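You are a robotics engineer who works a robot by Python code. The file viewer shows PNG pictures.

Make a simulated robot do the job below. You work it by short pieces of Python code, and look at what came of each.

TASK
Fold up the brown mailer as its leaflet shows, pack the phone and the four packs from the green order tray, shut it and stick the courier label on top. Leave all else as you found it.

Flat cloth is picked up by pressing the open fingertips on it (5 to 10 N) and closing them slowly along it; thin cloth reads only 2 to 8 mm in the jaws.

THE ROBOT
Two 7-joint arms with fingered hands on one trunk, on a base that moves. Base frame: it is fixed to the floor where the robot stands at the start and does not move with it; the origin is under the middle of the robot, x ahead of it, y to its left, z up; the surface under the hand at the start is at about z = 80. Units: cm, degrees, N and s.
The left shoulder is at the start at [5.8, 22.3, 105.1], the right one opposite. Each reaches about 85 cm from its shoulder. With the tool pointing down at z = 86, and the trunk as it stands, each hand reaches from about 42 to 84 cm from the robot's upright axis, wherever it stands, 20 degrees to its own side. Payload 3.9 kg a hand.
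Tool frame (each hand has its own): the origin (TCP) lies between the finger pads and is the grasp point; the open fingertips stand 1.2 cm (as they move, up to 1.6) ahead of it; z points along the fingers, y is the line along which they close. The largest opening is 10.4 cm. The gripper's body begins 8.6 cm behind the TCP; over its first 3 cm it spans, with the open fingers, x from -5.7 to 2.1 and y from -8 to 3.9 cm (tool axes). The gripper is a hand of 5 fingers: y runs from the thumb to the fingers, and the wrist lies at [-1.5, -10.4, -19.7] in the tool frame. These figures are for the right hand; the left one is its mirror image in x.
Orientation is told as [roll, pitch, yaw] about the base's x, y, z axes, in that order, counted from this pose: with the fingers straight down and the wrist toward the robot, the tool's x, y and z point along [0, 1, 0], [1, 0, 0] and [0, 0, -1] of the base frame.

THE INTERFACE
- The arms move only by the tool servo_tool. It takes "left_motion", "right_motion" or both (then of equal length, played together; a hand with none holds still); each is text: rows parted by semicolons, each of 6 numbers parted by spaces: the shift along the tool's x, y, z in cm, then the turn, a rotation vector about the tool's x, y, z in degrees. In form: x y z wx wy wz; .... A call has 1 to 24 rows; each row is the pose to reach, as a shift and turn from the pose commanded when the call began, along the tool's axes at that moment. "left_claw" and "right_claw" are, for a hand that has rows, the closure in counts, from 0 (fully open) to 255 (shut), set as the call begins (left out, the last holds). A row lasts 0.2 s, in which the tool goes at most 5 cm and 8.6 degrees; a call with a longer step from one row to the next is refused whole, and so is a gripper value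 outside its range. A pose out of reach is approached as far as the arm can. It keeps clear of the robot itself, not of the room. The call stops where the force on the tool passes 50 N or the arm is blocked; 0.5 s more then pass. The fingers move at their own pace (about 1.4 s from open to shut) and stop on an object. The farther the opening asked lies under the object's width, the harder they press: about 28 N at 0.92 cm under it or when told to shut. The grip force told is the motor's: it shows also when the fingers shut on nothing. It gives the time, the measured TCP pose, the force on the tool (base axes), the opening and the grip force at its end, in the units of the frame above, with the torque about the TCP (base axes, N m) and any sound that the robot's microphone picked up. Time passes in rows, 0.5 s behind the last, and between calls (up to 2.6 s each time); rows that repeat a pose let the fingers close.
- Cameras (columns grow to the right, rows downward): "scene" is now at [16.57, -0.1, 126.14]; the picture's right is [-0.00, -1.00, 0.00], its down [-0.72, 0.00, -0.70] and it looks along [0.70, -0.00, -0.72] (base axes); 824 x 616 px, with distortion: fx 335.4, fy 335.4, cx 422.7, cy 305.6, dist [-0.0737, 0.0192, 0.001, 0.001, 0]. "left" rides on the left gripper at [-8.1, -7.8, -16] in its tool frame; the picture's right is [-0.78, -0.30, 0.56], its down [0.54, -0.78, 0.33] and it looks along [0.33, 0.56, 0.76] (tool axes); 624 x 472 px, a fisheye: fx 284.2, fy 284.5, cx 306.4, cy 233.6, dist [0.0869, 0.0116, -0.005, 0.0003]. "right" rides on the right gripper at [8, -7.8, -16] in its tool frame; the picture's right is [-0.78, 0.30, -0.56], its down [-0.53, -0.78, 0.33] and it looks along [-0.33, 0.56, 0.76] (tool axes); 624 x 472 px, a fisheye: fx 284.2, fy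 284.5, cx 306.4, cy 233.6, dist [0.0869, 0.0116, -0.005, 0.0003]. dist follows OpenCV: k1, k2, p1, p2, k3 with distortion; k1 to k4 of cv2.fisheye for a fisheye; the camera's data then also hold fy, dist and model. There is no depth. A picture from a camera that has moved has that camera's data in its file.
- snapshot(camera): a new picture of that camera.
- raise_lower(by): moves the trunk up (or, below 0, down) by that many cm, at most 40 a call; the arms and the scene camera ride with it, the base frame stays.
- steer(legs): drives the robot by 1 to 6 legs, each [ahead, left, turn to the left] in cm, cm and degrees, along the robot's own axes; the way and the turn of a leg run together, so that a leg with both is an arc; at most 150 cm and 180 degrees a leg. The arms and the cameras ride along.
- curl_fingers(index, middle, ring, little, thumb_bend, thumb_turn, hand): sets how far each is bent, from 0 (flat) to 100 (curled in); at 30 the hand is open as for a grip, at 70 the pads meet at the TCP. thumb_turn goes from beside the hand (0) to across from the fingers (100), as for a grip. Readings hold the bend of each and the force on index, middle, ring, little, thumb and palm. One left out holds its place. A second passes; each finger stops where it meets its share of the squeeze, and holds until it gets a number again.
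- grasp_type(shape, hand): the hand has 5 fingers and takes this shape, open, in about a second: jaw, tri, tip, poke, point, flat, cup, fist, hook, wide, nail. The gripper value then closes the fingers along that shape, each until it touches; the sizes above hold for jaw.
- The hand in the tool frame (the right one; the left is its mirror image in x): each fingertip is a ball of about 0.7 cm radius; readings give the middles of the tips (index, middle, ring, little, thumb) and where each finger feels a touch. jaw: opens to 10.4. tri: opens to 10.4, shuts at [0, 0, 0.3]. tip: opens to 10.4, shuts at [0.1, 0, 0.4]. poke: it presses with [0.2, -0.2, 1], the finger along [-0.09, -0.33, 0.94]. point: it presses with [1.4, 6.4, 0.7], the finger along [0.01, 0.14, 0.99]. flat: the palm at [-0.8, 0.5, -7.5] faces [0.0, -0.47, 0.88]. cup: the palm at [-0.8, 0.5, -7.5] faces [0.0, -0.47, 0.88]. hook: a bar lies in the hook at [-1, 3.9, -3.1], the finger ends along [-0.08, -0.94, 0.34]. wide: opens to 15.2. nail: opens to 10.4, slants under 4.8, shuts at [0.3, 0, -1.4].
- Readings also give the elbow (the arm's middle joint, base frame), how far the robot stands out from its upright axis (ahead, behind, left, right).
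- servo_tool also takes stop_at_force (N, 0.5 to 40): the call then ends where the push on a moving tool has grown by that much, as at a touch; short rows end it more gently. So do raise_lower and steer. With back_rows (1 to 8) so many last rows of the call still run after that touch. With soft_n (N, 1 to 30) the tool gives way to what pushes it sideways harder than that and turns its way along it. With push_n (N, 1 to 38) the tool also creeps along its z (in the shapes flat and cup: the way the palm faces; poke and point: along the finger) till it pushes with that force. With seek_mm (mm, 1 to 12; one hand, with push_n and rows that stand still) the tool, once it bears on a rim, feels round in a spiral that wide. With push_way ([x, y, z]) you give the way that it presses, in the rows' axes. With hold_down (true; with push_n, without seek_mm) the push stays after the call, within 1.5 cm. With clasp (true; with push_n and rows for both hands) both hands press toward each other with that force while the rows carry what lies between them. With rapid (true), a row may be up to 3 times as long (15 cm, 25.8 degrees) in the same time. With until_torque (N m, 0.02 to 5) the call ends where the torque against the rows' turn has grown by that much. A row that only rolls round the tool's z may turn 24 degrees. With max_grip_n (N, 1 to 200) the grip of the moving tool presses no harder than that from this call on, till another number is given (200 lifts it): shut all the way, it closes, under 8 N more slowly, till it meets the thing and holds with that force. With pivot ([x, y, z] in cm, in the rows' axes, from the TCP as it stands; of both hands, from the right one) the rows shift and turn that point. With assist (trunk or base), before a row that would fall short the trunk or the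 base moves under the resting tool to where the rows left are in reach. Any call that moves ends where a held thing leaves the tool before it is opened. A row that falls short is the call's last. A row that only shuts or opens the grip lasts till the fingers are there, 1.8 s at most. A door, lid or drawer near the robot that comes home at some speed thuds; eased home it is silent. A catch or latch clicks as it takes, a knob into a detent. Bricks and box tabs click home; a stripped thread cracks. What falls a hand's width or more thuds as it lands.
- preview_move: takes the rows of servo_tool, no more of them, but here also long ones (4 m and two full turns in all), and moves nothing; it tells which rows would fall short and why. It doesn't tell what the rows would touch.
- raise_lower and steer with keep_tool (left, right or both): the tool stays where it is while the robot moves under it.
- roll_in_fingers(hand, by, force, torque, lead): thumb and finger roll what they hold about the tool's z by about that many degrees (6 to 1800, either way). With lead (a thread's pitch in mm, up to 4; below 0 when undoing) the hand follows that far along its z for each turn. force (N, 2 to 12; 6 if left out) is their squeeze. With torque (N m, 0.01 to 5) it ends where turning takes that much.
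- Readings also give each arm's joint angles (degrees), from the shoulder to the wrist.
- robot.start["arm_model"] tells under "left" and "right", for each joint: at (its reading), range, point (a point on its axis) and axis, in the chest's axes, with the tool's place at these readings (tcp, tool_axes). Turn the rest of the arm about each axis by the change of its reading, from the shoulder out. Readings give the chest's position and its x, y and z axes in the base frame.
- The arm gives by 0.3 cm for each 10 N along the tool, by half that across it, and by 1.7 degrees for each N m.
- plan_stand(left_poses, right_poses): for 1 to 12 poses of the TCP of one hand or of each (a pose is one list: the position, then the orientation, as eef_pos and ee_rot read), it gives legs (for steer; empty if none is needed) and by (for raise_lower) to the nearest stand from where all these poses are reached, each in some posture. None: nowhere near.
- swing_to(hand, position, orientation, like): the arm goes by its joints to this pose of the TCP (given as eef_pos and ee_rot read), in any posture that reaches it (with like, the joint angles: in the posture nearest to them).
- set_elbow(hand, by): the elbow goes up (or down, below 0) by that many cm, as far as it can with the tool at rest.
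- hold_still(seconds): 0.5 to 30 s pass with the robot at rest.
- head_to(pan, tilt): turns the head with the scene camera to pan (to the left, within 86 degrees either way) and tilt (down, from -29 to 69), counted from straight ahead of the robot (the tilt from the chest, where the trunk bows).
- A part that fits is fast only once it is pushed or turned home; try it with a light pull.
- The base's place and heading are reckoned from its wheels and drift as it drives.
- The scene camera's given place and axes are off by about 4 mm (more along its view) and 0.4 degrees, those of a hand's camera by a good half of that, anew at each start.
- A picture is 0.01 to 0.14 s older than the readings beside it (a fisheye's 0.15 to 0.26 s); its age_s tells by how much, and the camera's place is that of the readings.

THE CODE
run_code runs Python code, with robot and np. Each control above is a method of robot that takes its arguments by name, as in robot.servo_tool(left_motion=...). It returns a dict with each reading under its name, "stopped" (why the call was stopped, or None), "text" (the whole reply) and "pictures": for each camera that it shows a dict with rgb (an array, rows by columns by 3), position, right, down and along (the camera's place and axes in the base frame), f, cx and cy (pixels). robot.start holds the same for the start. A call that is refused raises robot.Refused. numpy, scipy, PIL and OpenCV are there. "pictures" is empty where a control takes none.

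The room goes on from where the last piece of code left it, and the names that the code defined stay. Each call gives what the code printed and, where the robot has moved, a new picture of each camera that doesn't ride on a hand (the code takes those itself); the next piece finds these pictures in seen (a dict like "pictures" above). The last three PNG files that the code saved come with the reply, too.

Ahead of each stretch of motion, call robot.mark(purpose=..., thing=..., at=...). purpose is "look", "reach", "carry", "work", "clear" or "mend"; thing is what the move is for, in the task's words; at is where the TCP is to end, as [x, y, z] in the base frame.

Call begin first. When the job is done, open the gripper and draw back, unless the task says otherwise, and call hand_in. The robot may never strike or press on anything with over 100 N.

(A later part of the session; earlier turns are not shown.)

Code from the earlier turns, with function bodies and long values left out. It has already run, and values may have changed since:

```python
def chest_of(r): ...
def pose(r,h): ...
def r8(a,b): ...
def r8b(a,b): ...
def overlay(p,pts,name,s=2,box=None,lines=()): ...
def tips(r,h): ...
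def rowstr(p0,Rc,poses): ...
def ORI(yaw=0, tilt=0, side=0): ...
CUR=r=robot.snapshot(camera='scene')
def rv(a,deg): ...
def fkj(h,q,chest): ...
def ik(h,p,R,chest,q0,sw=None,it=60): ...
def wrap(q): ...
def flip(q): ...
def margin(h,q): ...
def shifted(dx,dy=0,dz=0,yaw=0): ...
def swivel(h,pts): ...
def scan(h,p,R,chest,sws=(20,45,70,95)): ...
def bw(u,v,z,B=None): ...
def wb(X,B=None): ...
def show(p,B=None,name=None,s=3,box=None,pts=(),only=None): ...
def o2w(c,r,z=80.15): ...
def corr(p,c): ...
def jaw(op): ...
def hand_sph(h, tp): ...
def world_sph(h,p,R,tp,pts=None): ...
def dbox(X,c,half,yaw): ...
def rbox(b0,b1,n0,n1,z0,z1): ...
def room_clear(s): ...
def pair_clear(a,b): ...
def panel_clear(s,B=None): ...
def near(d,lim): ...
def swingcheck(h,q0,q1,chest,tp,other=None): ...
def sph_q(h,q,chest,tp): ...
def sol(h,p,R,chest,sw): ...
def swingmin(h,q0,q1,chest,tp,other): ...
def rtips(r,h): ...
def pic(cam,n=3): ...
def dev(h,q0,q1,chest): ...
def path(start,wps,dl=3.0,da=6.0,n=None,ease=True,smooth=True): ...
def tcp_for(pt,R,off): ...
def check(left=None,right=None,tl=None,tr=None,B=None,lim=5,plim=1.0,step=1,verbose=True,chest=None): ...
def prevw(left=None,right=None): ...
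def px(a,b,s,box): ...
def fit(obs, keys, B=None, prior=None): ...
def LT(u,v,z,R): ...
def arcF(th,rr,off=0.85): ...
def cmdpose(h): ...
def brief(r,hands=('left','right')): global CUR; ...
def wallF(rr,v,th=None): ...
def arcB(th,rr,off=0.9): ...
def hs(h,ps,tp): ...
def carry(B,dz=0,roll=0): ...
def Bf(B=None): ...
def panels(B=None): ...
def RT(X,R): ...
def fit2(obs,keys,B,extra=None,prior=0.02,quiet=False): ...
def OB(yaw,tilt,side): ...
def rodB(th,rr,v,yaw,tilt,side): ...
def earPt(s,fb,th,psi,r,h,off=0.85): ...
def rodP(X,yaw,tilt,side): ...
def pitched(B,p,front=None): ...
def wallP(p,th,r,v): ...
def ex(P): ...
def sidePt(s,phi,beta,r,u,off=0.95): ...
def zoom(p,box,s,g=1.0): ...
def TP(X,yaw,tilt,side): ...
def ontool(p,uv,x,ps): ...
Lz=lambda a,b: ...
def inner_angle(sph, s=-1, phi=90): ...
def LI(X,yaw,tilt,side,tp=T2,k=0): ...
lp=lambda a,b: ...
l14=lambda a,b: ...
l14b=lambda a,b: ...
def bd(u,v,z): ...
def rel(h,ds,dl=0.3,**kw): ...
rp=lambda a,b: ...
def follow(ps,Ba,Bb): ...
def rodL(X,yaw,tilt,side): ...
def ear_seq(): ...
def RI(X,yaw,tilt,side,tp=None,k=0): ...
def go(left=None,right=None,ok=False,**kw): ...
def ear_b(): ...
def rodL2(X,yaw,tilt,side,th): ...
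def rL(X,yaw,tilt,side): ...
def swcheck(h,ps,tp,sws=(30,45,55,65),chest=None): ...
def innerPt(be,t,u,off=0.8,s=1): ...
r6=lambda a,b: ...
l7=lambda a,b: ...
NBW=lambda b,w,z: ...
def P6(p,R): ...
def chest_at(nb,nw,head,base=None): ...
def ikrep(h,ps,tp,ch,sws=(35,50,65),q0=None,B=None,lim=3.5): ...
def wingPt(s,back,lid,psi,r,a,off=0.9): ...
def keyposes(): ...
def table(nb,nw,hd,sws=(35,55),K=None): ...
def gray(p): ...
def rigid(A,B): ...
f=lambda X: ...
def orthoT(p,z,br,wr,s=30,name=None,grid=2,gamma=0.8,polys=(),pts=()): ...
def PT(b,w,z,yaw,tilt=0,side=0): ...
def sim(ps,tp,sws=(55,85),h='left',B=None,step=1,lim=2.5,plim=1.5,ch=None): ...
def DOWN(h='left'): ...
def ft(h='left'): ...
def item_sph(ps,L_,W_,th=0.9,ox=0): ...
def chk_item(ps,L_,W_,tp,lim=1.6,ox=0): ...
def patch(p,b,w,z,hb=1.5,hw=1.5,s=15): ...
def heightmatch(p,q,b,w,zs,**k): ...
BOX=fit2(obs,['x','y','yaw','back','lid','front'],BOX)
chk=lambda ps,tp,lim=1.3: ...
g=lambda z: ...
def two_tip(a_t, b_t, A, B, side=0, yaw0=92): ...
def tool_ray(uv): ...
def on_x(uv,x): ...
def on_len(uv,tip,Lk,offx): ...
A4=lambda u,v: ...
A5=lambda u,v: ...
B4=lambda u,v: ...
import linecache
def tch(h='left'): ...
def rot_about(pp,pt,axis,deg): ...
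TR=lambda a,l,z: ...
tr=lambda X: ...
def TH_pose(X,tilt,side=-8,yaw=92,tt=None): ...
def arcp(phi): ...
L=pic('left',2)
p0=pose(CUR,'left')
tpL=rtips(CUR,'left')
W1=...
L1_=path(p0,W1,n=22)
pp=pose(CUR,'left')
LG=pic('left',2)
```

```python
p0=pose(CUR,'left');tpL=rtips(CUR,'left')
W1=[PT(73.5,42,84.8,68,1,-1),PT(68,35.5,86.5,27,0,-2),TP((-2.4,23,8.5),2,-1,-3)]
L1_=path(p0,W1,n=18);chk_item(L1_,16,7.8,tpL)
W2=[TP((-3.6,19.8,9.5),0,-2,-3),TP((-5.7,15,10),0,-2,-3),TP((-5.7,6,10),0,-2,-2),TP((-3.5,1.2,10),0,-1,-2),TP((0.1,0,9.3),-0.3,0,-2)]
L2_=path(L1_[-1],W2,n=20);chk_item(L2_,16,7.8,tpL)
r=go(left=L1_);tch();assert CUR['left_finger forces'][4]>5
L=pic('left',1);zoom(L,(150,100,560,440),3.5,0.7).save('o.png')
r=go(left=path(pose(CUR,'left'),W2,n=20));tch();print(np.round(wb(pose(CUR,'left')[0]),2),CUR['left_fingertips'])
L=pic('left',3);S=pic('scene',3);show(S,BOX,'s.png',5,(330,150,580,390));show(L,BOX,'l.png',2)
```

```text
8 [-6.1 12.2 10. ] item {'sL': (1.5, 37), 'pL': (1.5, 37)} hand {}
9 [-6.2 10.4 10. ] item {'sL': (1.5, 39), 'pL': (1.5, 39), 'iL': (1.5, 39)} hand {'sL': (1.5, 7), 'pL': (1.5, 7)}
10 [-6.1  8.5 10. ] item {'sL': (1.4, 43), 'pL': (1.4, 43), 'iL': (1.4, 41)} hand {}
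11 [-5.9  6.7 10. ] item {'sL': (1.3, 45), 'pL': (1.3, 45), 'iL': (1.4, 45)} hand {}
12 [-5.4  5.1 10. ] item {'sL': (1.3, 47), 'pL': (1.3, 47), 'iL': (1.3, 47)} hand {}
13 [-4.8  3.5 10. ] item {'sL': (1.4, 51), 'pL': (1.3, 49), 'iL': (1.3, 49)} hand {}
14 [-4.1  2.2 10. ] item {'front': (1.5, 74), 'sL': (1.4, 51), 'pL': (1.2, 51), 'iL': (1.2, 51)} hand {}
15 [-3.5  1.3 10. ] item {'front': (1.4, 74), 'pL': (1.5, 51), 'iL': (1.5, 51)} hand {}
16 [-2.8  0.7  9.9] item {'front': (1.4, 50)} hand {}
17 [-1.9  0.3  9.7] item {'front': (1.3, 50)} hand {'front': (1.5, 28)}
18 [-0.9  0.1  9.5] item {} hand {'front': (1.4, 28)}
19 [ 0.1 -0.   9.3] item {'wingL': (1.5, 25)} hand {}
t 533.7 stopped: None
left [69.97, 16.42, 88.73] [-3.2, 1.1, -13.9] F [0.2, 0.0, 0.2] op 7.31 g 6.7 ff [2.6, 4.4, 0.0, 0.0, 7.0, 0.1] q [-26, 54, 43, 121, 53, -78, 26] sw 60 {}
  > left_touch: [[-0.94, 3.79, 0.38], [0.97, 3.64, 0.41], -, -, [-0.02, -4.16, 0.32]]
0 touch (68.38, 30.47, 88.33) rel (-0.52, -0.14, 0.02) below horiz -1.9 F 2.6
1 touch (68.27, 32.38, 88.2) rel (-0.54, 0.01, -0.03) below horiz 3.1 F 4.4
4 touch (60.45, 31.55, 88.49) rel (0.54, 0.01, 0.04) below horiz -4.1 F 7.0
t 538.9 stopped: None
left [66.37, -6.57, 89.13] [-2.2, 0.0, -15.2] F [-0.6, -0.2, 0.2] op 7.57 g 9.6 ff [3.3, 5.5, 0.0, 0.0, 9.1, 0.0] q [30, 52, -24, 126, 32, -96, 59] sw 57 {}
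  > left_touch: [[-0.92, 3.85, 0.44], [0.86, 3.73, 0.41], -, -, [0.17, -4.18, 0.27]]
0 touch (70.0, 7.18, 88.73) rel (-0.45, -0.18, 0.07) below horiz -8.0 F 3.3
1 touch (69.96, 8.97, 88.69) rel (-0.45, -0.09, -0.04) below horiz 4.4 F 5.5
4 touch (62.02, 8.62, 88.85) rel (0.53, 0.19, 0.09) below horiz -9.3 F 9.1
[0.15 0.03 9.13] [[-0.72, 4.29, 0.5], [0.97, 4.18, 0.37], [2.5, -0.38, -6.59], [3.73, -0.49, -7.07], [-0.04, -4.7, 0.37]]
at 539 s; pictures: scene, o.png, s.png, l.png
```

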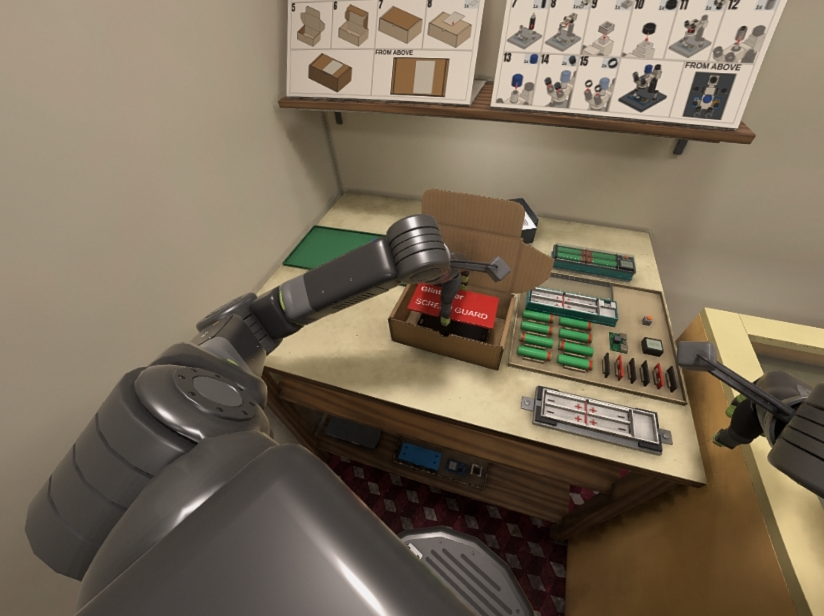

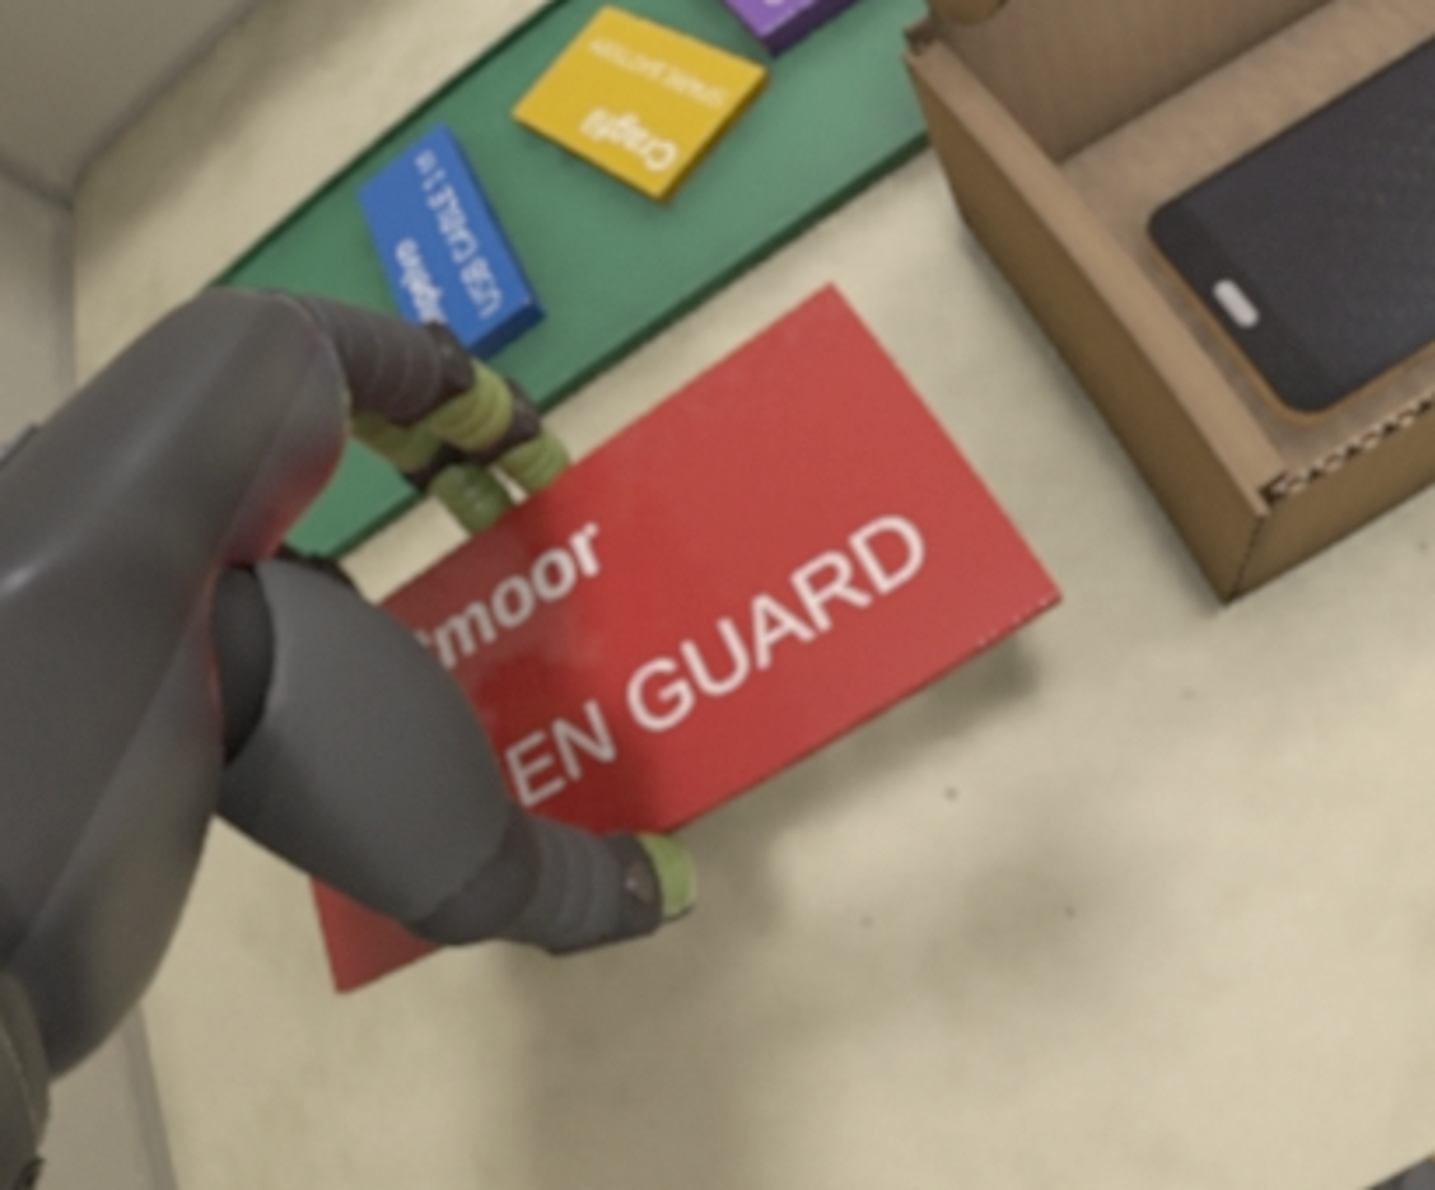

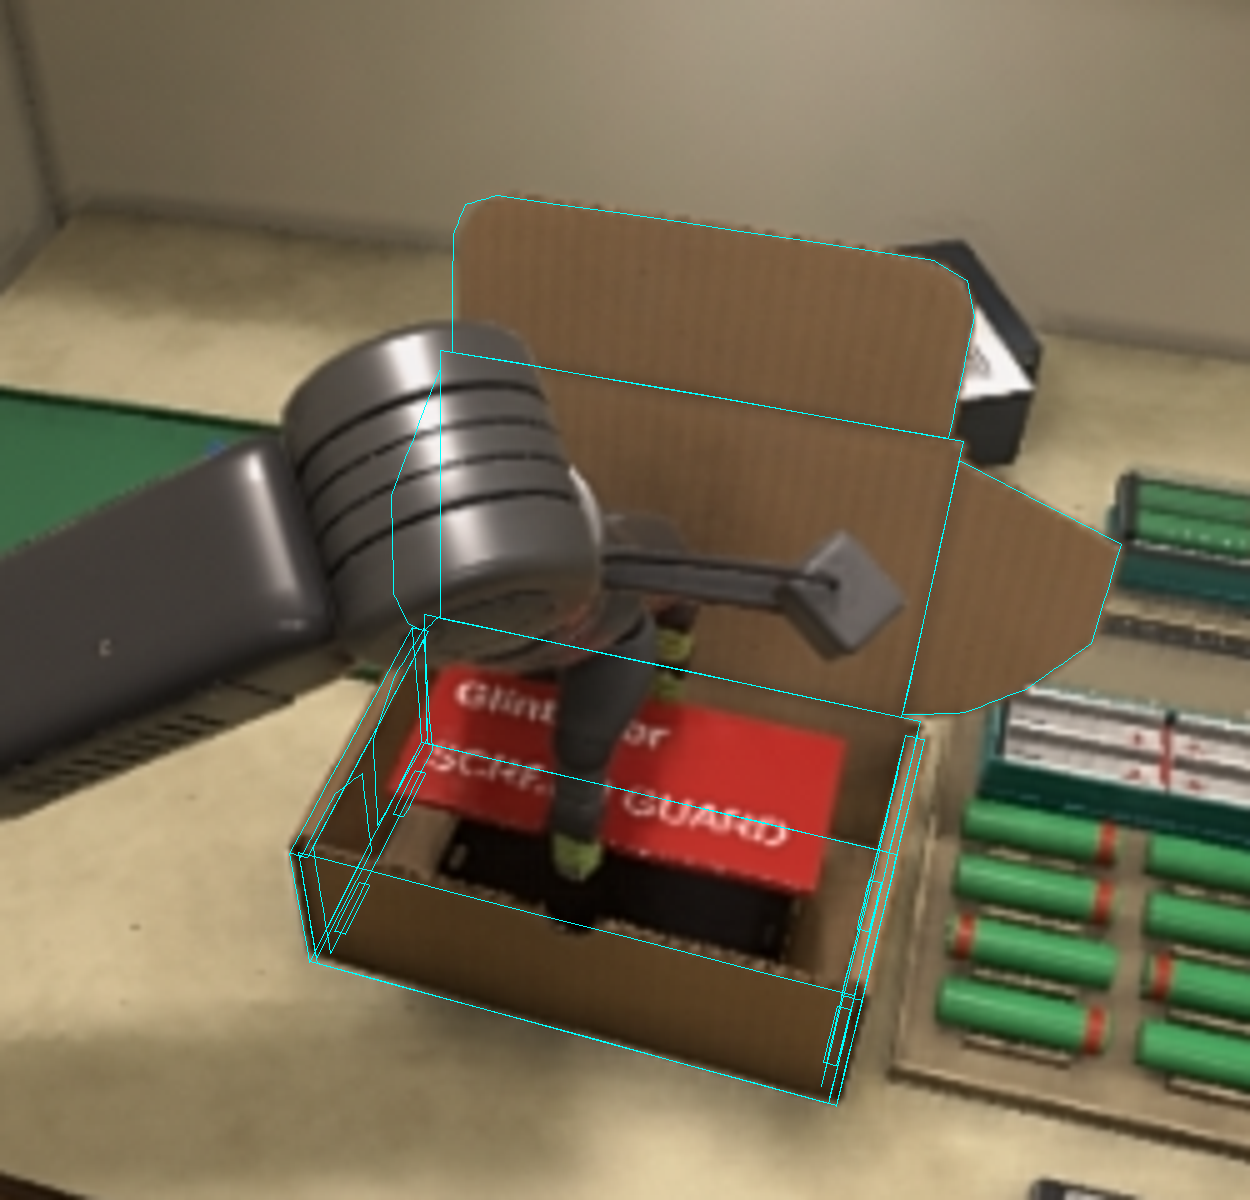

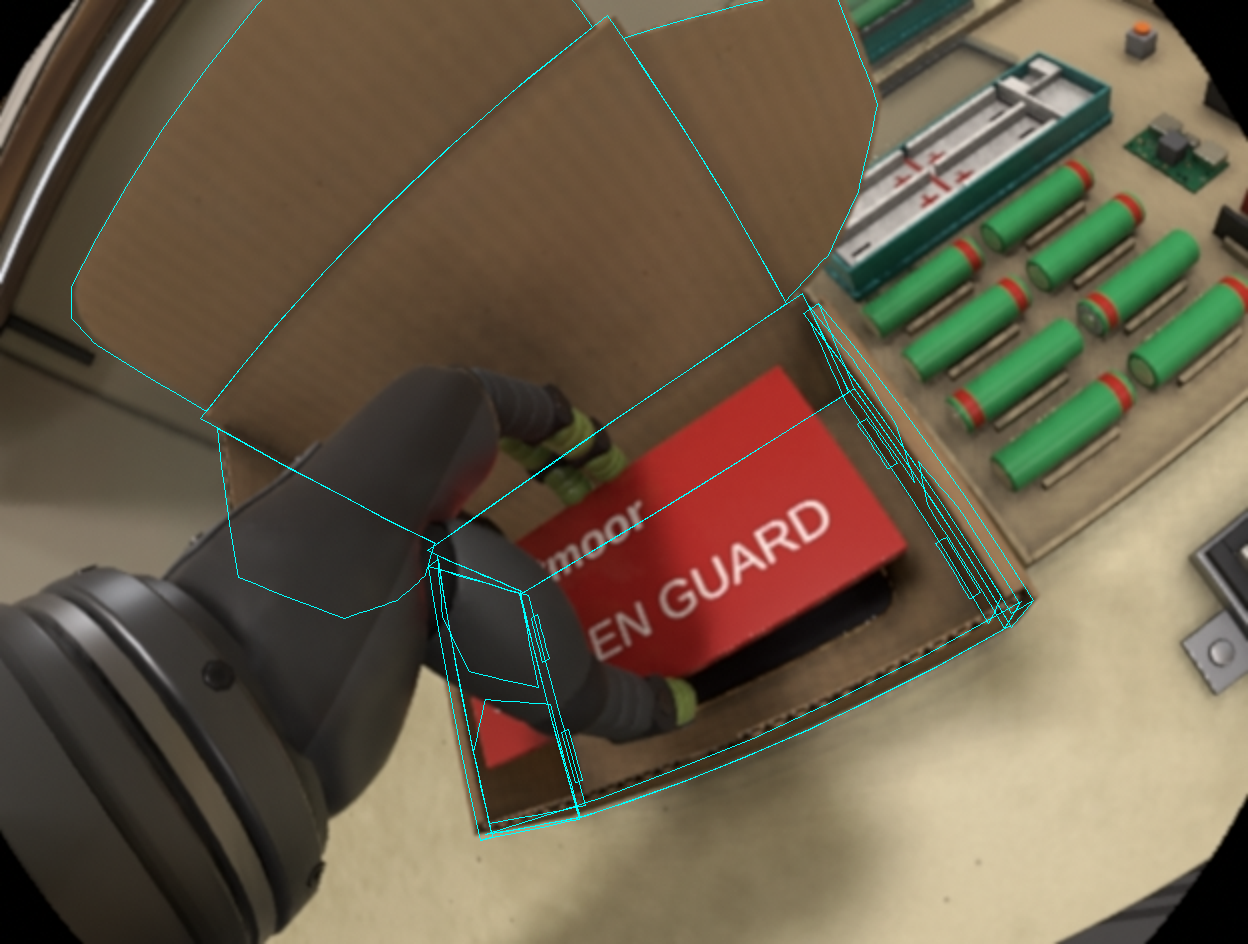

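```python
p0=pose(CUR,'left')
r=go(left=path(p0,[TP((0.3,0,3.4),-0.3,0.8,-3)],dl=1.6));tch()
r=go(left=path(pose(CUR,'left'),[TP((0.3,0,1.1),-0.3,1.2,-3.5)],n=8,ease=False),stop_at_force=2.5);print(np.round(wb(pose(CUR,'left')[0]),2));tch()
pp=pose(CUR,'left');assert wb(pp[0])[2]<2.2
robot.mark(purpose='clear',thing='red screen guard pack',at=bw(0,0,10).round(1).tolist())
r=go(left=[(pp[0]+[0,0,0.1],pp[1])]*3,keep=True,prev=False,left_claw=52,ok=True);tch();print(CUR['left_fingertips'])
L=pic('left',3);show(L,BOX,'l.png',2,only=['base'])
```

```text
t 540.3 stopped: None
left [66.54, -6.71, 83.38] [-2.9, -0.7, -15.8] F [-0.1, 0.0, 0.7] op 7.57 g 10.0 ff [3.3, 5.6, 0.1, 0.0, 9.0, 0.1] q [22, 52, -26, 123, 25, -86, 60] sw 59 {'table': 2.2}
  > left_touch: [[-0.91, 3.7, 0.53], [0.95, 3.75, 0.37], -, -, [0.13, -4.1, 0.31]]
0 touch (70.04, 7.05, 82.94) rel (-0.6, -0.16, -0.03) below horiz 2.5 F 3.3
1 touch (70.19, 8.91, 83.01) rel (-0.43, 0.0, -0.0) below horiz 0.6 F 5.6
4 touch (62.3, 8.51, 83.01) rel (0.61, 0.14, 0.06) below horiz -5.4 F 9.0
t 542.4 stopped: stopped in row 8 (left hand): the force on the tool changed by as much as was asked; the commanded pose now lies on the row's line, as far along as the tool got
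left [66.5, -6.61, 81.71] [-3.2, -1.3, -15.7] F [-0.2, -0.2, 1.6] op 7.53 g 9.7 ff [3.7, 5.6, 0.1, 0.0, 9.2, 0.0] q [20, 52, -28, 122, 23, -83, 62] sw 60 {'table': 0.5}
  > left_touch: [[-0.94, 3.73, 0.39], [0.85, 3.76, 0.48], -, -, [0.04, -4.08, 0.3]]
[0.28 0.03 1.71]
0 touch (70.01, 7.12, 81.46) rel (-0.55, -0.13, 0.19) below horiz -18.2 F 3.7
1 touch (70.14, 8.9, 81.27) rel (-0.45, 0.06, -0.02) below horiz 2.8 F 5.6
4 touch (62.26, 8.5, 81.32) rel (0.62, 0.05, 0.08) below horiz -7.3 F 9.2
t 543.5 stopped: None
left [66.42, -6.73, 81.76] [-3.2, -1.3, -15.7] F [0.03, -0.05, 0.03] op 8.19 g 0.1 ff [0.0, 0.4, 0.0, 0.1, 0.0, 0.0] q [20, 52, -28, 122, 23, -83, 62] sw 60 {'table': 0.6}
[[-0.97, 4.79, 0.41], [0.86, 4.79, 0.38], [2.52, -0.59, -6.26], [3.72, -0.73, -6.74], [-0.01, -5.01, 0.26]]
at 544 s; pictures: scene, l.png
```

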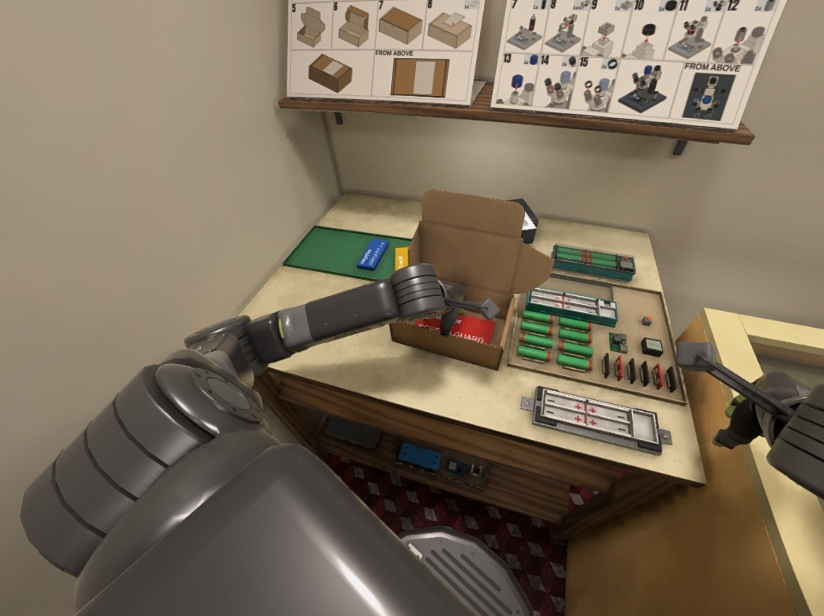

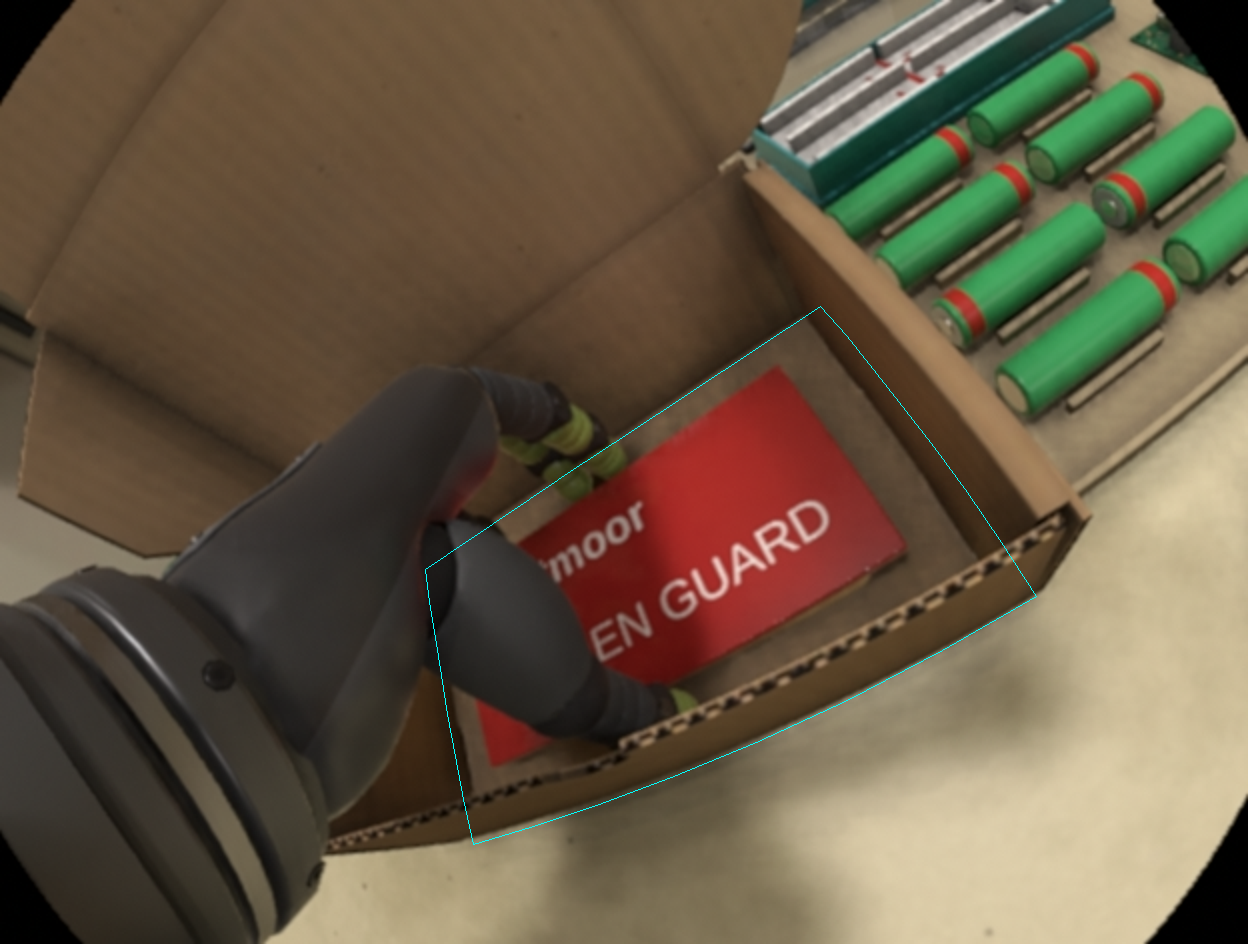

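```python
p0=pose(CUR,'left');tpL=rtips(CUR,'left')
r=go(left=path(p0,[TP((0.1,0,4.0),-0.3,0.8,-3)],n=3,ease=False));tch()
p0=pose(CUR,'left')
Wo=[TP((0,0,7.8),-0.3,0,-1),TP((-1.3,0.8,9.9),0,0,0),TP((-4.6,6,9.9),0,-2,0),TP((-4.6,13,9.9),0,-2,0),PT(66.5,29,89.3,8,0,0)]
La=path(p0,Wo,n=16,ease=False)
tp6=tpL.copy();tp6[[0,1],1]=3.85;tp6[4,1]=-4.0
chk(La[3:],tp6)
robot.mark(purpose='reach',thing='blue USB cable pack',at=NBW(84.6,33.5,81.5).round(1).tolist())
r=go(left=La,left_claw=95);print(CUR['left_fingertips'])
r=robot.steer(legs=[[2.03,0.85,0]]);brief(r)
x_,y_,h_=CUR['robot x, y, heading'];print(f(np.array([x_,y_,0])),h_,'shoulder',f(fkj('left',np.array(CUR['left_joint angles']),chest_of(CUR))[2][1]))
L=pic('left',5);S=pic('scene',5);show(L,BOX,'l.png',2);orthoT(L,81.65,(72,96),(8,42),34,'o.png',gamma=0.7);LB=L;SB=S;show(S,BOX,'s.png',4,(270,170,580,390))
```

```text
t 544.7 stopped: None
left [66.36, -6.43, 83.94] [-2.9, -0.8, -15.8] F [0.7, 0.7, 0.1] op 8.28 g 0.1 ff [0.0, 0.0, 0.1, 0.1, 0.0, 0.1] q [22, 52, -26, 124, 26, -86, 61] sw 60 {'table': 2.8}
4 [-4.9  7.6  9.9] {'wingL': (1.2, 10)}
t 548.8 stopped: None
left [71.37, 13.47, 89.35] [0.0, 0.0, -4.9] F [-0.5, 0.3, 0.4] op 6.53 g 0.1 ff [0.0, 0.0, 0.0, 0.1, 0.0, 0.0] q [-22, 64, 31, 123, 44, -80, 47] sw 68 {}
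[[-0.9, 3.84, 0.47], [0.96, 4.01, 0.42], [2.53, -0.59, -5.57], [3.58, -0.77, -6.26], [0.01, -4.16, 0.3]]
t 550.2 stopped: None
left [73.71, 12.95, 89.31] [0.0, 0.0, -4.9] F [0.0, 0.3, 0.4] op 6.53 g 0.1 ff [0.0, 0.1, 0.0, 0.0, 0.0, 0.0] q [-22, 64, 31, 123, 44, -80, 47] sw 68 {}
right [43.42, -41.6, 95.17] [-0.5, -7.1, -48.1] F [-0.8, 0.6, -0.5] op 2.63 g 0.2 ff [0.0, 0.0, 0.0, 0.0, 0.0, 0.0] q [92, 40, -91, 130, 44, -98, 99] sw 90 {}
(15.99, -1.66, 0.0) -35.4 shoulder (27.19, 17.76, 114.7)
at 550 s; pictures: scene, l.png, o.png, s.png
```

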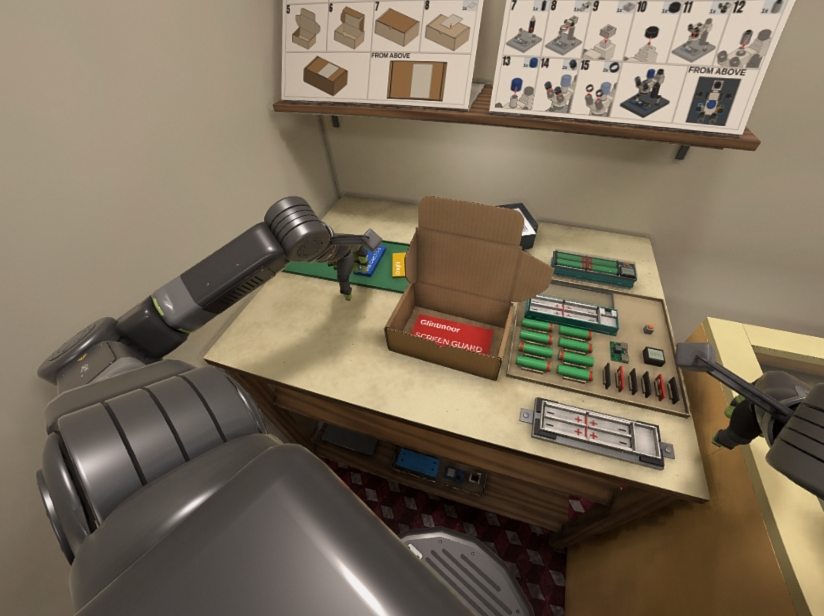

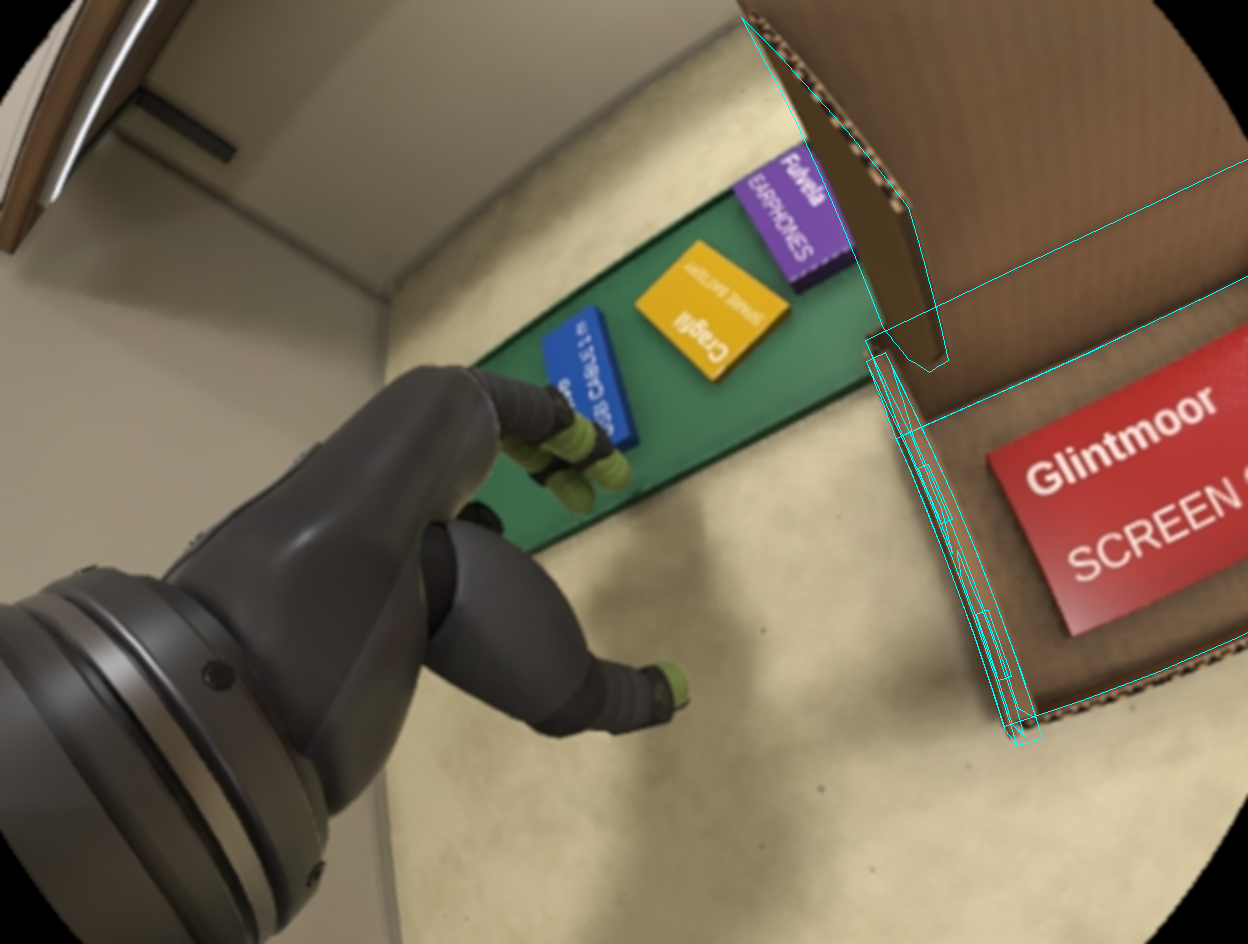

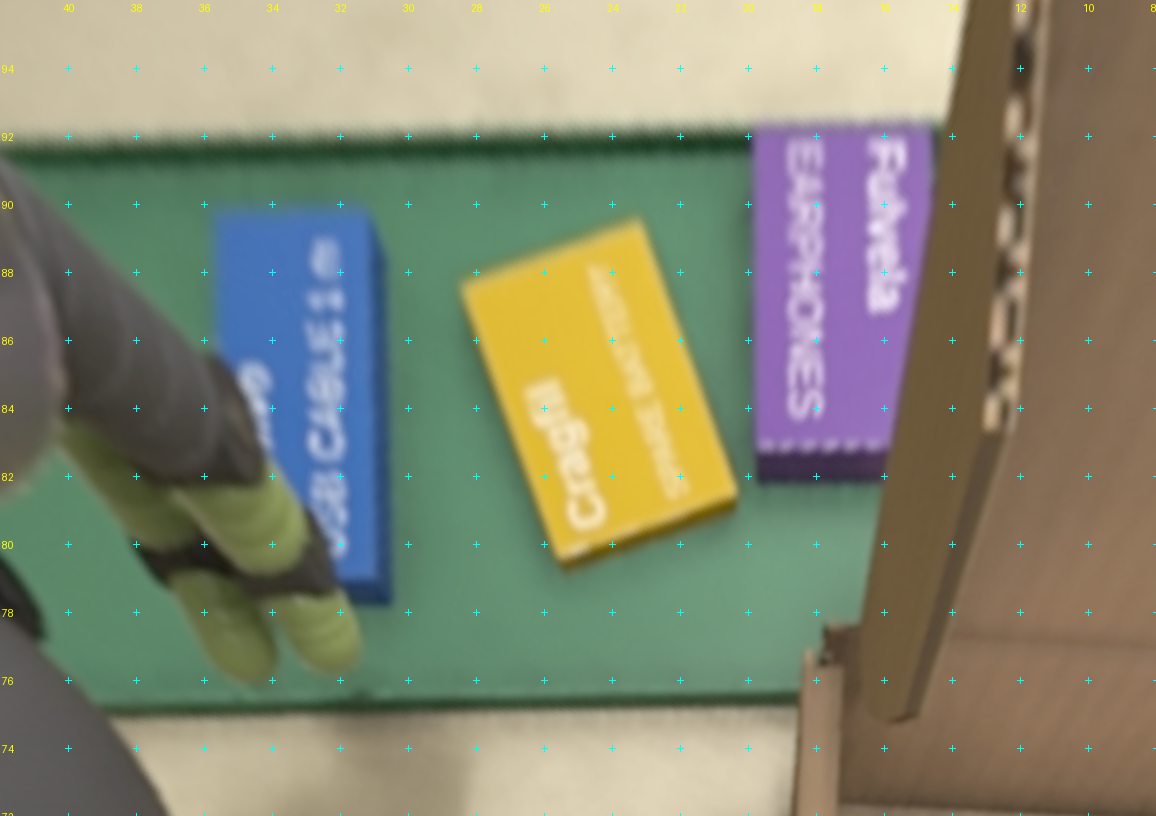

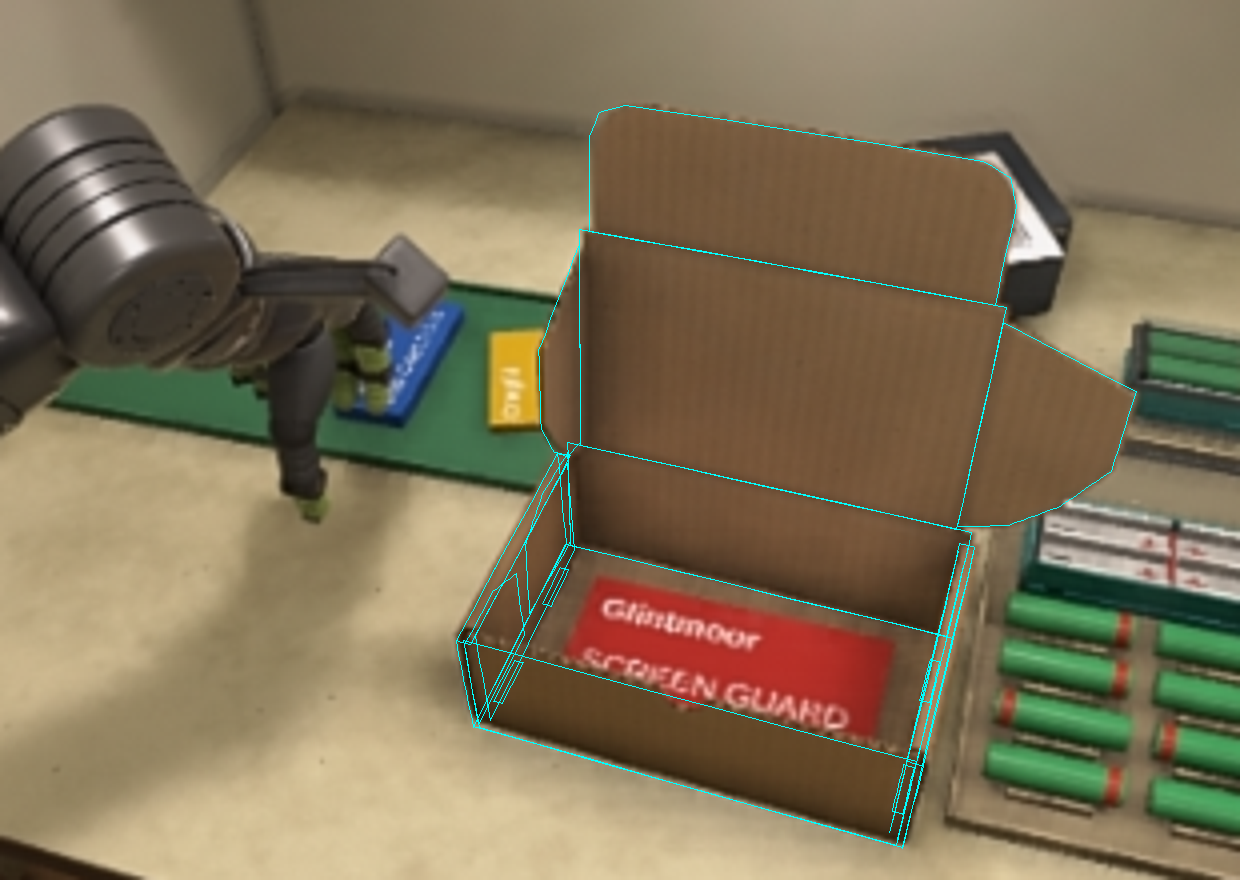

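```python
p0=pose(CUR,'left');tpL=rtips(CUR,'left')
for nm,W in [('+',[PT(77,34.5,87,50,-1,0),PT(83.6,33.8,84.5,88,-2,0),PT(84.45,33.4,81.65,91.5,-2,0)]),('-',[PT(77,33,87,-45,0,5),PT(83.5,33.4,84.5,-86,2,11),PT(84.2,33.4,81.65,-88.5,2,12)])]:
    ps=path(p0,W,n=18);print(nm);sim(ps,tpL,sws=(50,70),step=2,plim=4)
    print(robot.preview_move(left_motion=rowstr(*p0,ps))['text'][:150])
```

```text
+
0 (69.7, 29.6, 89.2) d34  | 50: J4:23  | 70: J4:23   [-21, 66, 29, 121, 43, -80, 51]
2 (71.0, 30.9, 88.8) d36  | 50: J6:22  | 70: J4:26   [-16, 67, 24, 118, 41, -82, 57]
4 (72.8, 32.4, 88.3) d38  | 50: J6:20  | 70: J6:29   [-8, 68, 16, 113, 38, -86, 63]
6 (74.9, 33.7, 87.7) d41  | 50: J6:17  | 70: J6:25  {'flap': (2.9, 49)} [4, 68, 4, 107, 35, -90, 72]
8 (77.2, 34.5, 86.9) d44  | 50: J6:13  | 70: J6:20  {'flap': (3.8, 49)} [20, 68, -12, 98, 33, -95, 82]
10 (79.5, 34.7, 86.4) d48  | 50: J6:10  | 70: J6:16  {'flap': (3.6, 47)} [37, 65, -28, 88, 33, -99, 91]
12 (81.5, 34.4, 85.8) d52  | 50: J6:7  | 70: J6:13  {'lid': (3.8, 47), 'flap': (2.2, 47)} [49, 61, -39, 78, 33, -102, 99]
14 (83.0, 34.0, 85.0) d55  | 50: J6:7  | 70: J6:11  {'lid': (3.8, 47), 'flap': (2.4, 47)} [57, 57, -47, 68, 34, -104, 105]
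16 (84.0, 33.6, 83.4) d57  | 50: J6:8  | 70: J6:12  {'lid': (3.1, 57), 'flap': (2.8, 57), 'wingL': (3.4, 57)} [60, 53, -50, 59, 34, -103, 108]
17 (84.5, 33.4, 81.7) d58  | 50: J6:11  | 70: J6:14  {'lid': (2.0, 57), 'flap': (2.1, 57), 'wingL': (2.3, 57)} [61, 50, -51, 55, 34, -101, 110]
every row is in reach
left fingertips at the last pose, as now bent (base frame): [[91.2, 17.5, 81.1], [89.5, 18.0, 81.1], [87.0, 13.9, 87.3], [86.0, 
-
0 (69.6, 29.4, 89.2) d35  | 50: J4:23  | 70: J4:23   [-24, 65, 32, 121, 47, -76, 44]
2 (70.8, 30.2, 88.9) d37  | 50: J4:27  | 70: J4:27   [-24, 65, 33, 117, 52, -71, 31]
4 (72.3, 31.2, 88.5) d39  | 50: J4:34  | 70: J4:34   [-23, 66, 33, 110, 59, -65, 15]
6 (74.3, 32.1, 87.9) d43  | 50: J6:38  | 70: J4:43   [-18, 67, 29, 101, 71, -62, -6]
8 (76.6, 32.9, 87.2) d48  | 50: J6:38  | 70: J6:52   [-6, 69, 18, 89, 83, -63, -30]
10 (78.9, 33.3, 86.5) d52  | 50: J6:36  | 70: J6:49   [11, 70, 2, 77, 94, -66, -54]
12 (81.1, 33.4, 86.0) d56  | 50: J6:33  | 70: J6:44   [31, 69, -16, 63, 102, -71, -74]
14 (82.7, 33.4, 85.2) d59  | 50: J6:29  | 70: J6:38   [47, 66, -31, 50, 106, -77, -91]
16 (83.8, 33.4, 83.8) d61  | 50: J6:27  | 70: J6:34   [57, 62, -41, 37, 108, -81, -103]
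17 (84.2, 33.4, 81.7) d62  | 50: J4:28  | 70: J4:28   [59, 58, -43, 30, 108, -81, -110]
every row is in reach
left fingertips at the last pose, as now bent (base frame): [[87.8, 10.3, 81.2], [89.5, 9.8, 81.6], [90.8, 14.6, 87.6], [91.7, 1
at 550 s; pictures: scene
```

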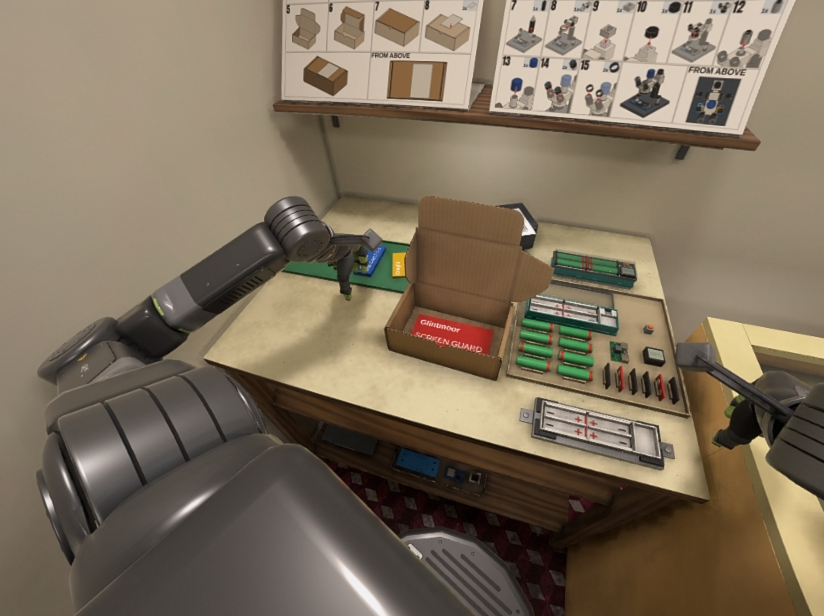

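```python
p0=pose(CUR,'left')
W=[PT(76.5,33,87,-45,1,5),PT(82.6,33.4,85,-84,3,10),PT(83.8,33.45,83.6,-88.5,3,10.5)]
r=go(left=path(p0,W,n=20));ft();print(CUR['left_fingertips'])
L=pic('left',3);zoom(L,(150,100,560,440),3,0.7).save('l.png');orthoT(L,81.65,(76,94),(14,42),40,'o.png',gamma=0.7,pts=list(tips(CUR,'left')[[0,1,4]]))
```

```text
t 555.3 stopped: None
left [88.96, 14.29, 83.51] [10.4, -3.1, -101.3] F [-0.9, 0.0, -0.1] op 6.53 g 0.1 ff [0.1, 0.0, 0.0, 0.0, 0.0, 0.0] q [54, 56, -19, 33, 90, -90, -106] sw 50 {'table': 2.2}
[(82.91, 29.74, 83.09), (84.74, 29.64, 83.49), (85.07, 34.58, 89.4), (85.97, 34.83, 90.26), (83.57, 37.77, 82.99)]
[[-0.9, 3.84, 0.47], [0.96, 4.01, 0.42], [2.53, -0.59, -5.57], [3.58, -0.77, -6.26], [0.01, -4.16, 0.3]]
at 555 s; pictures: scene, l.png, o.png
```

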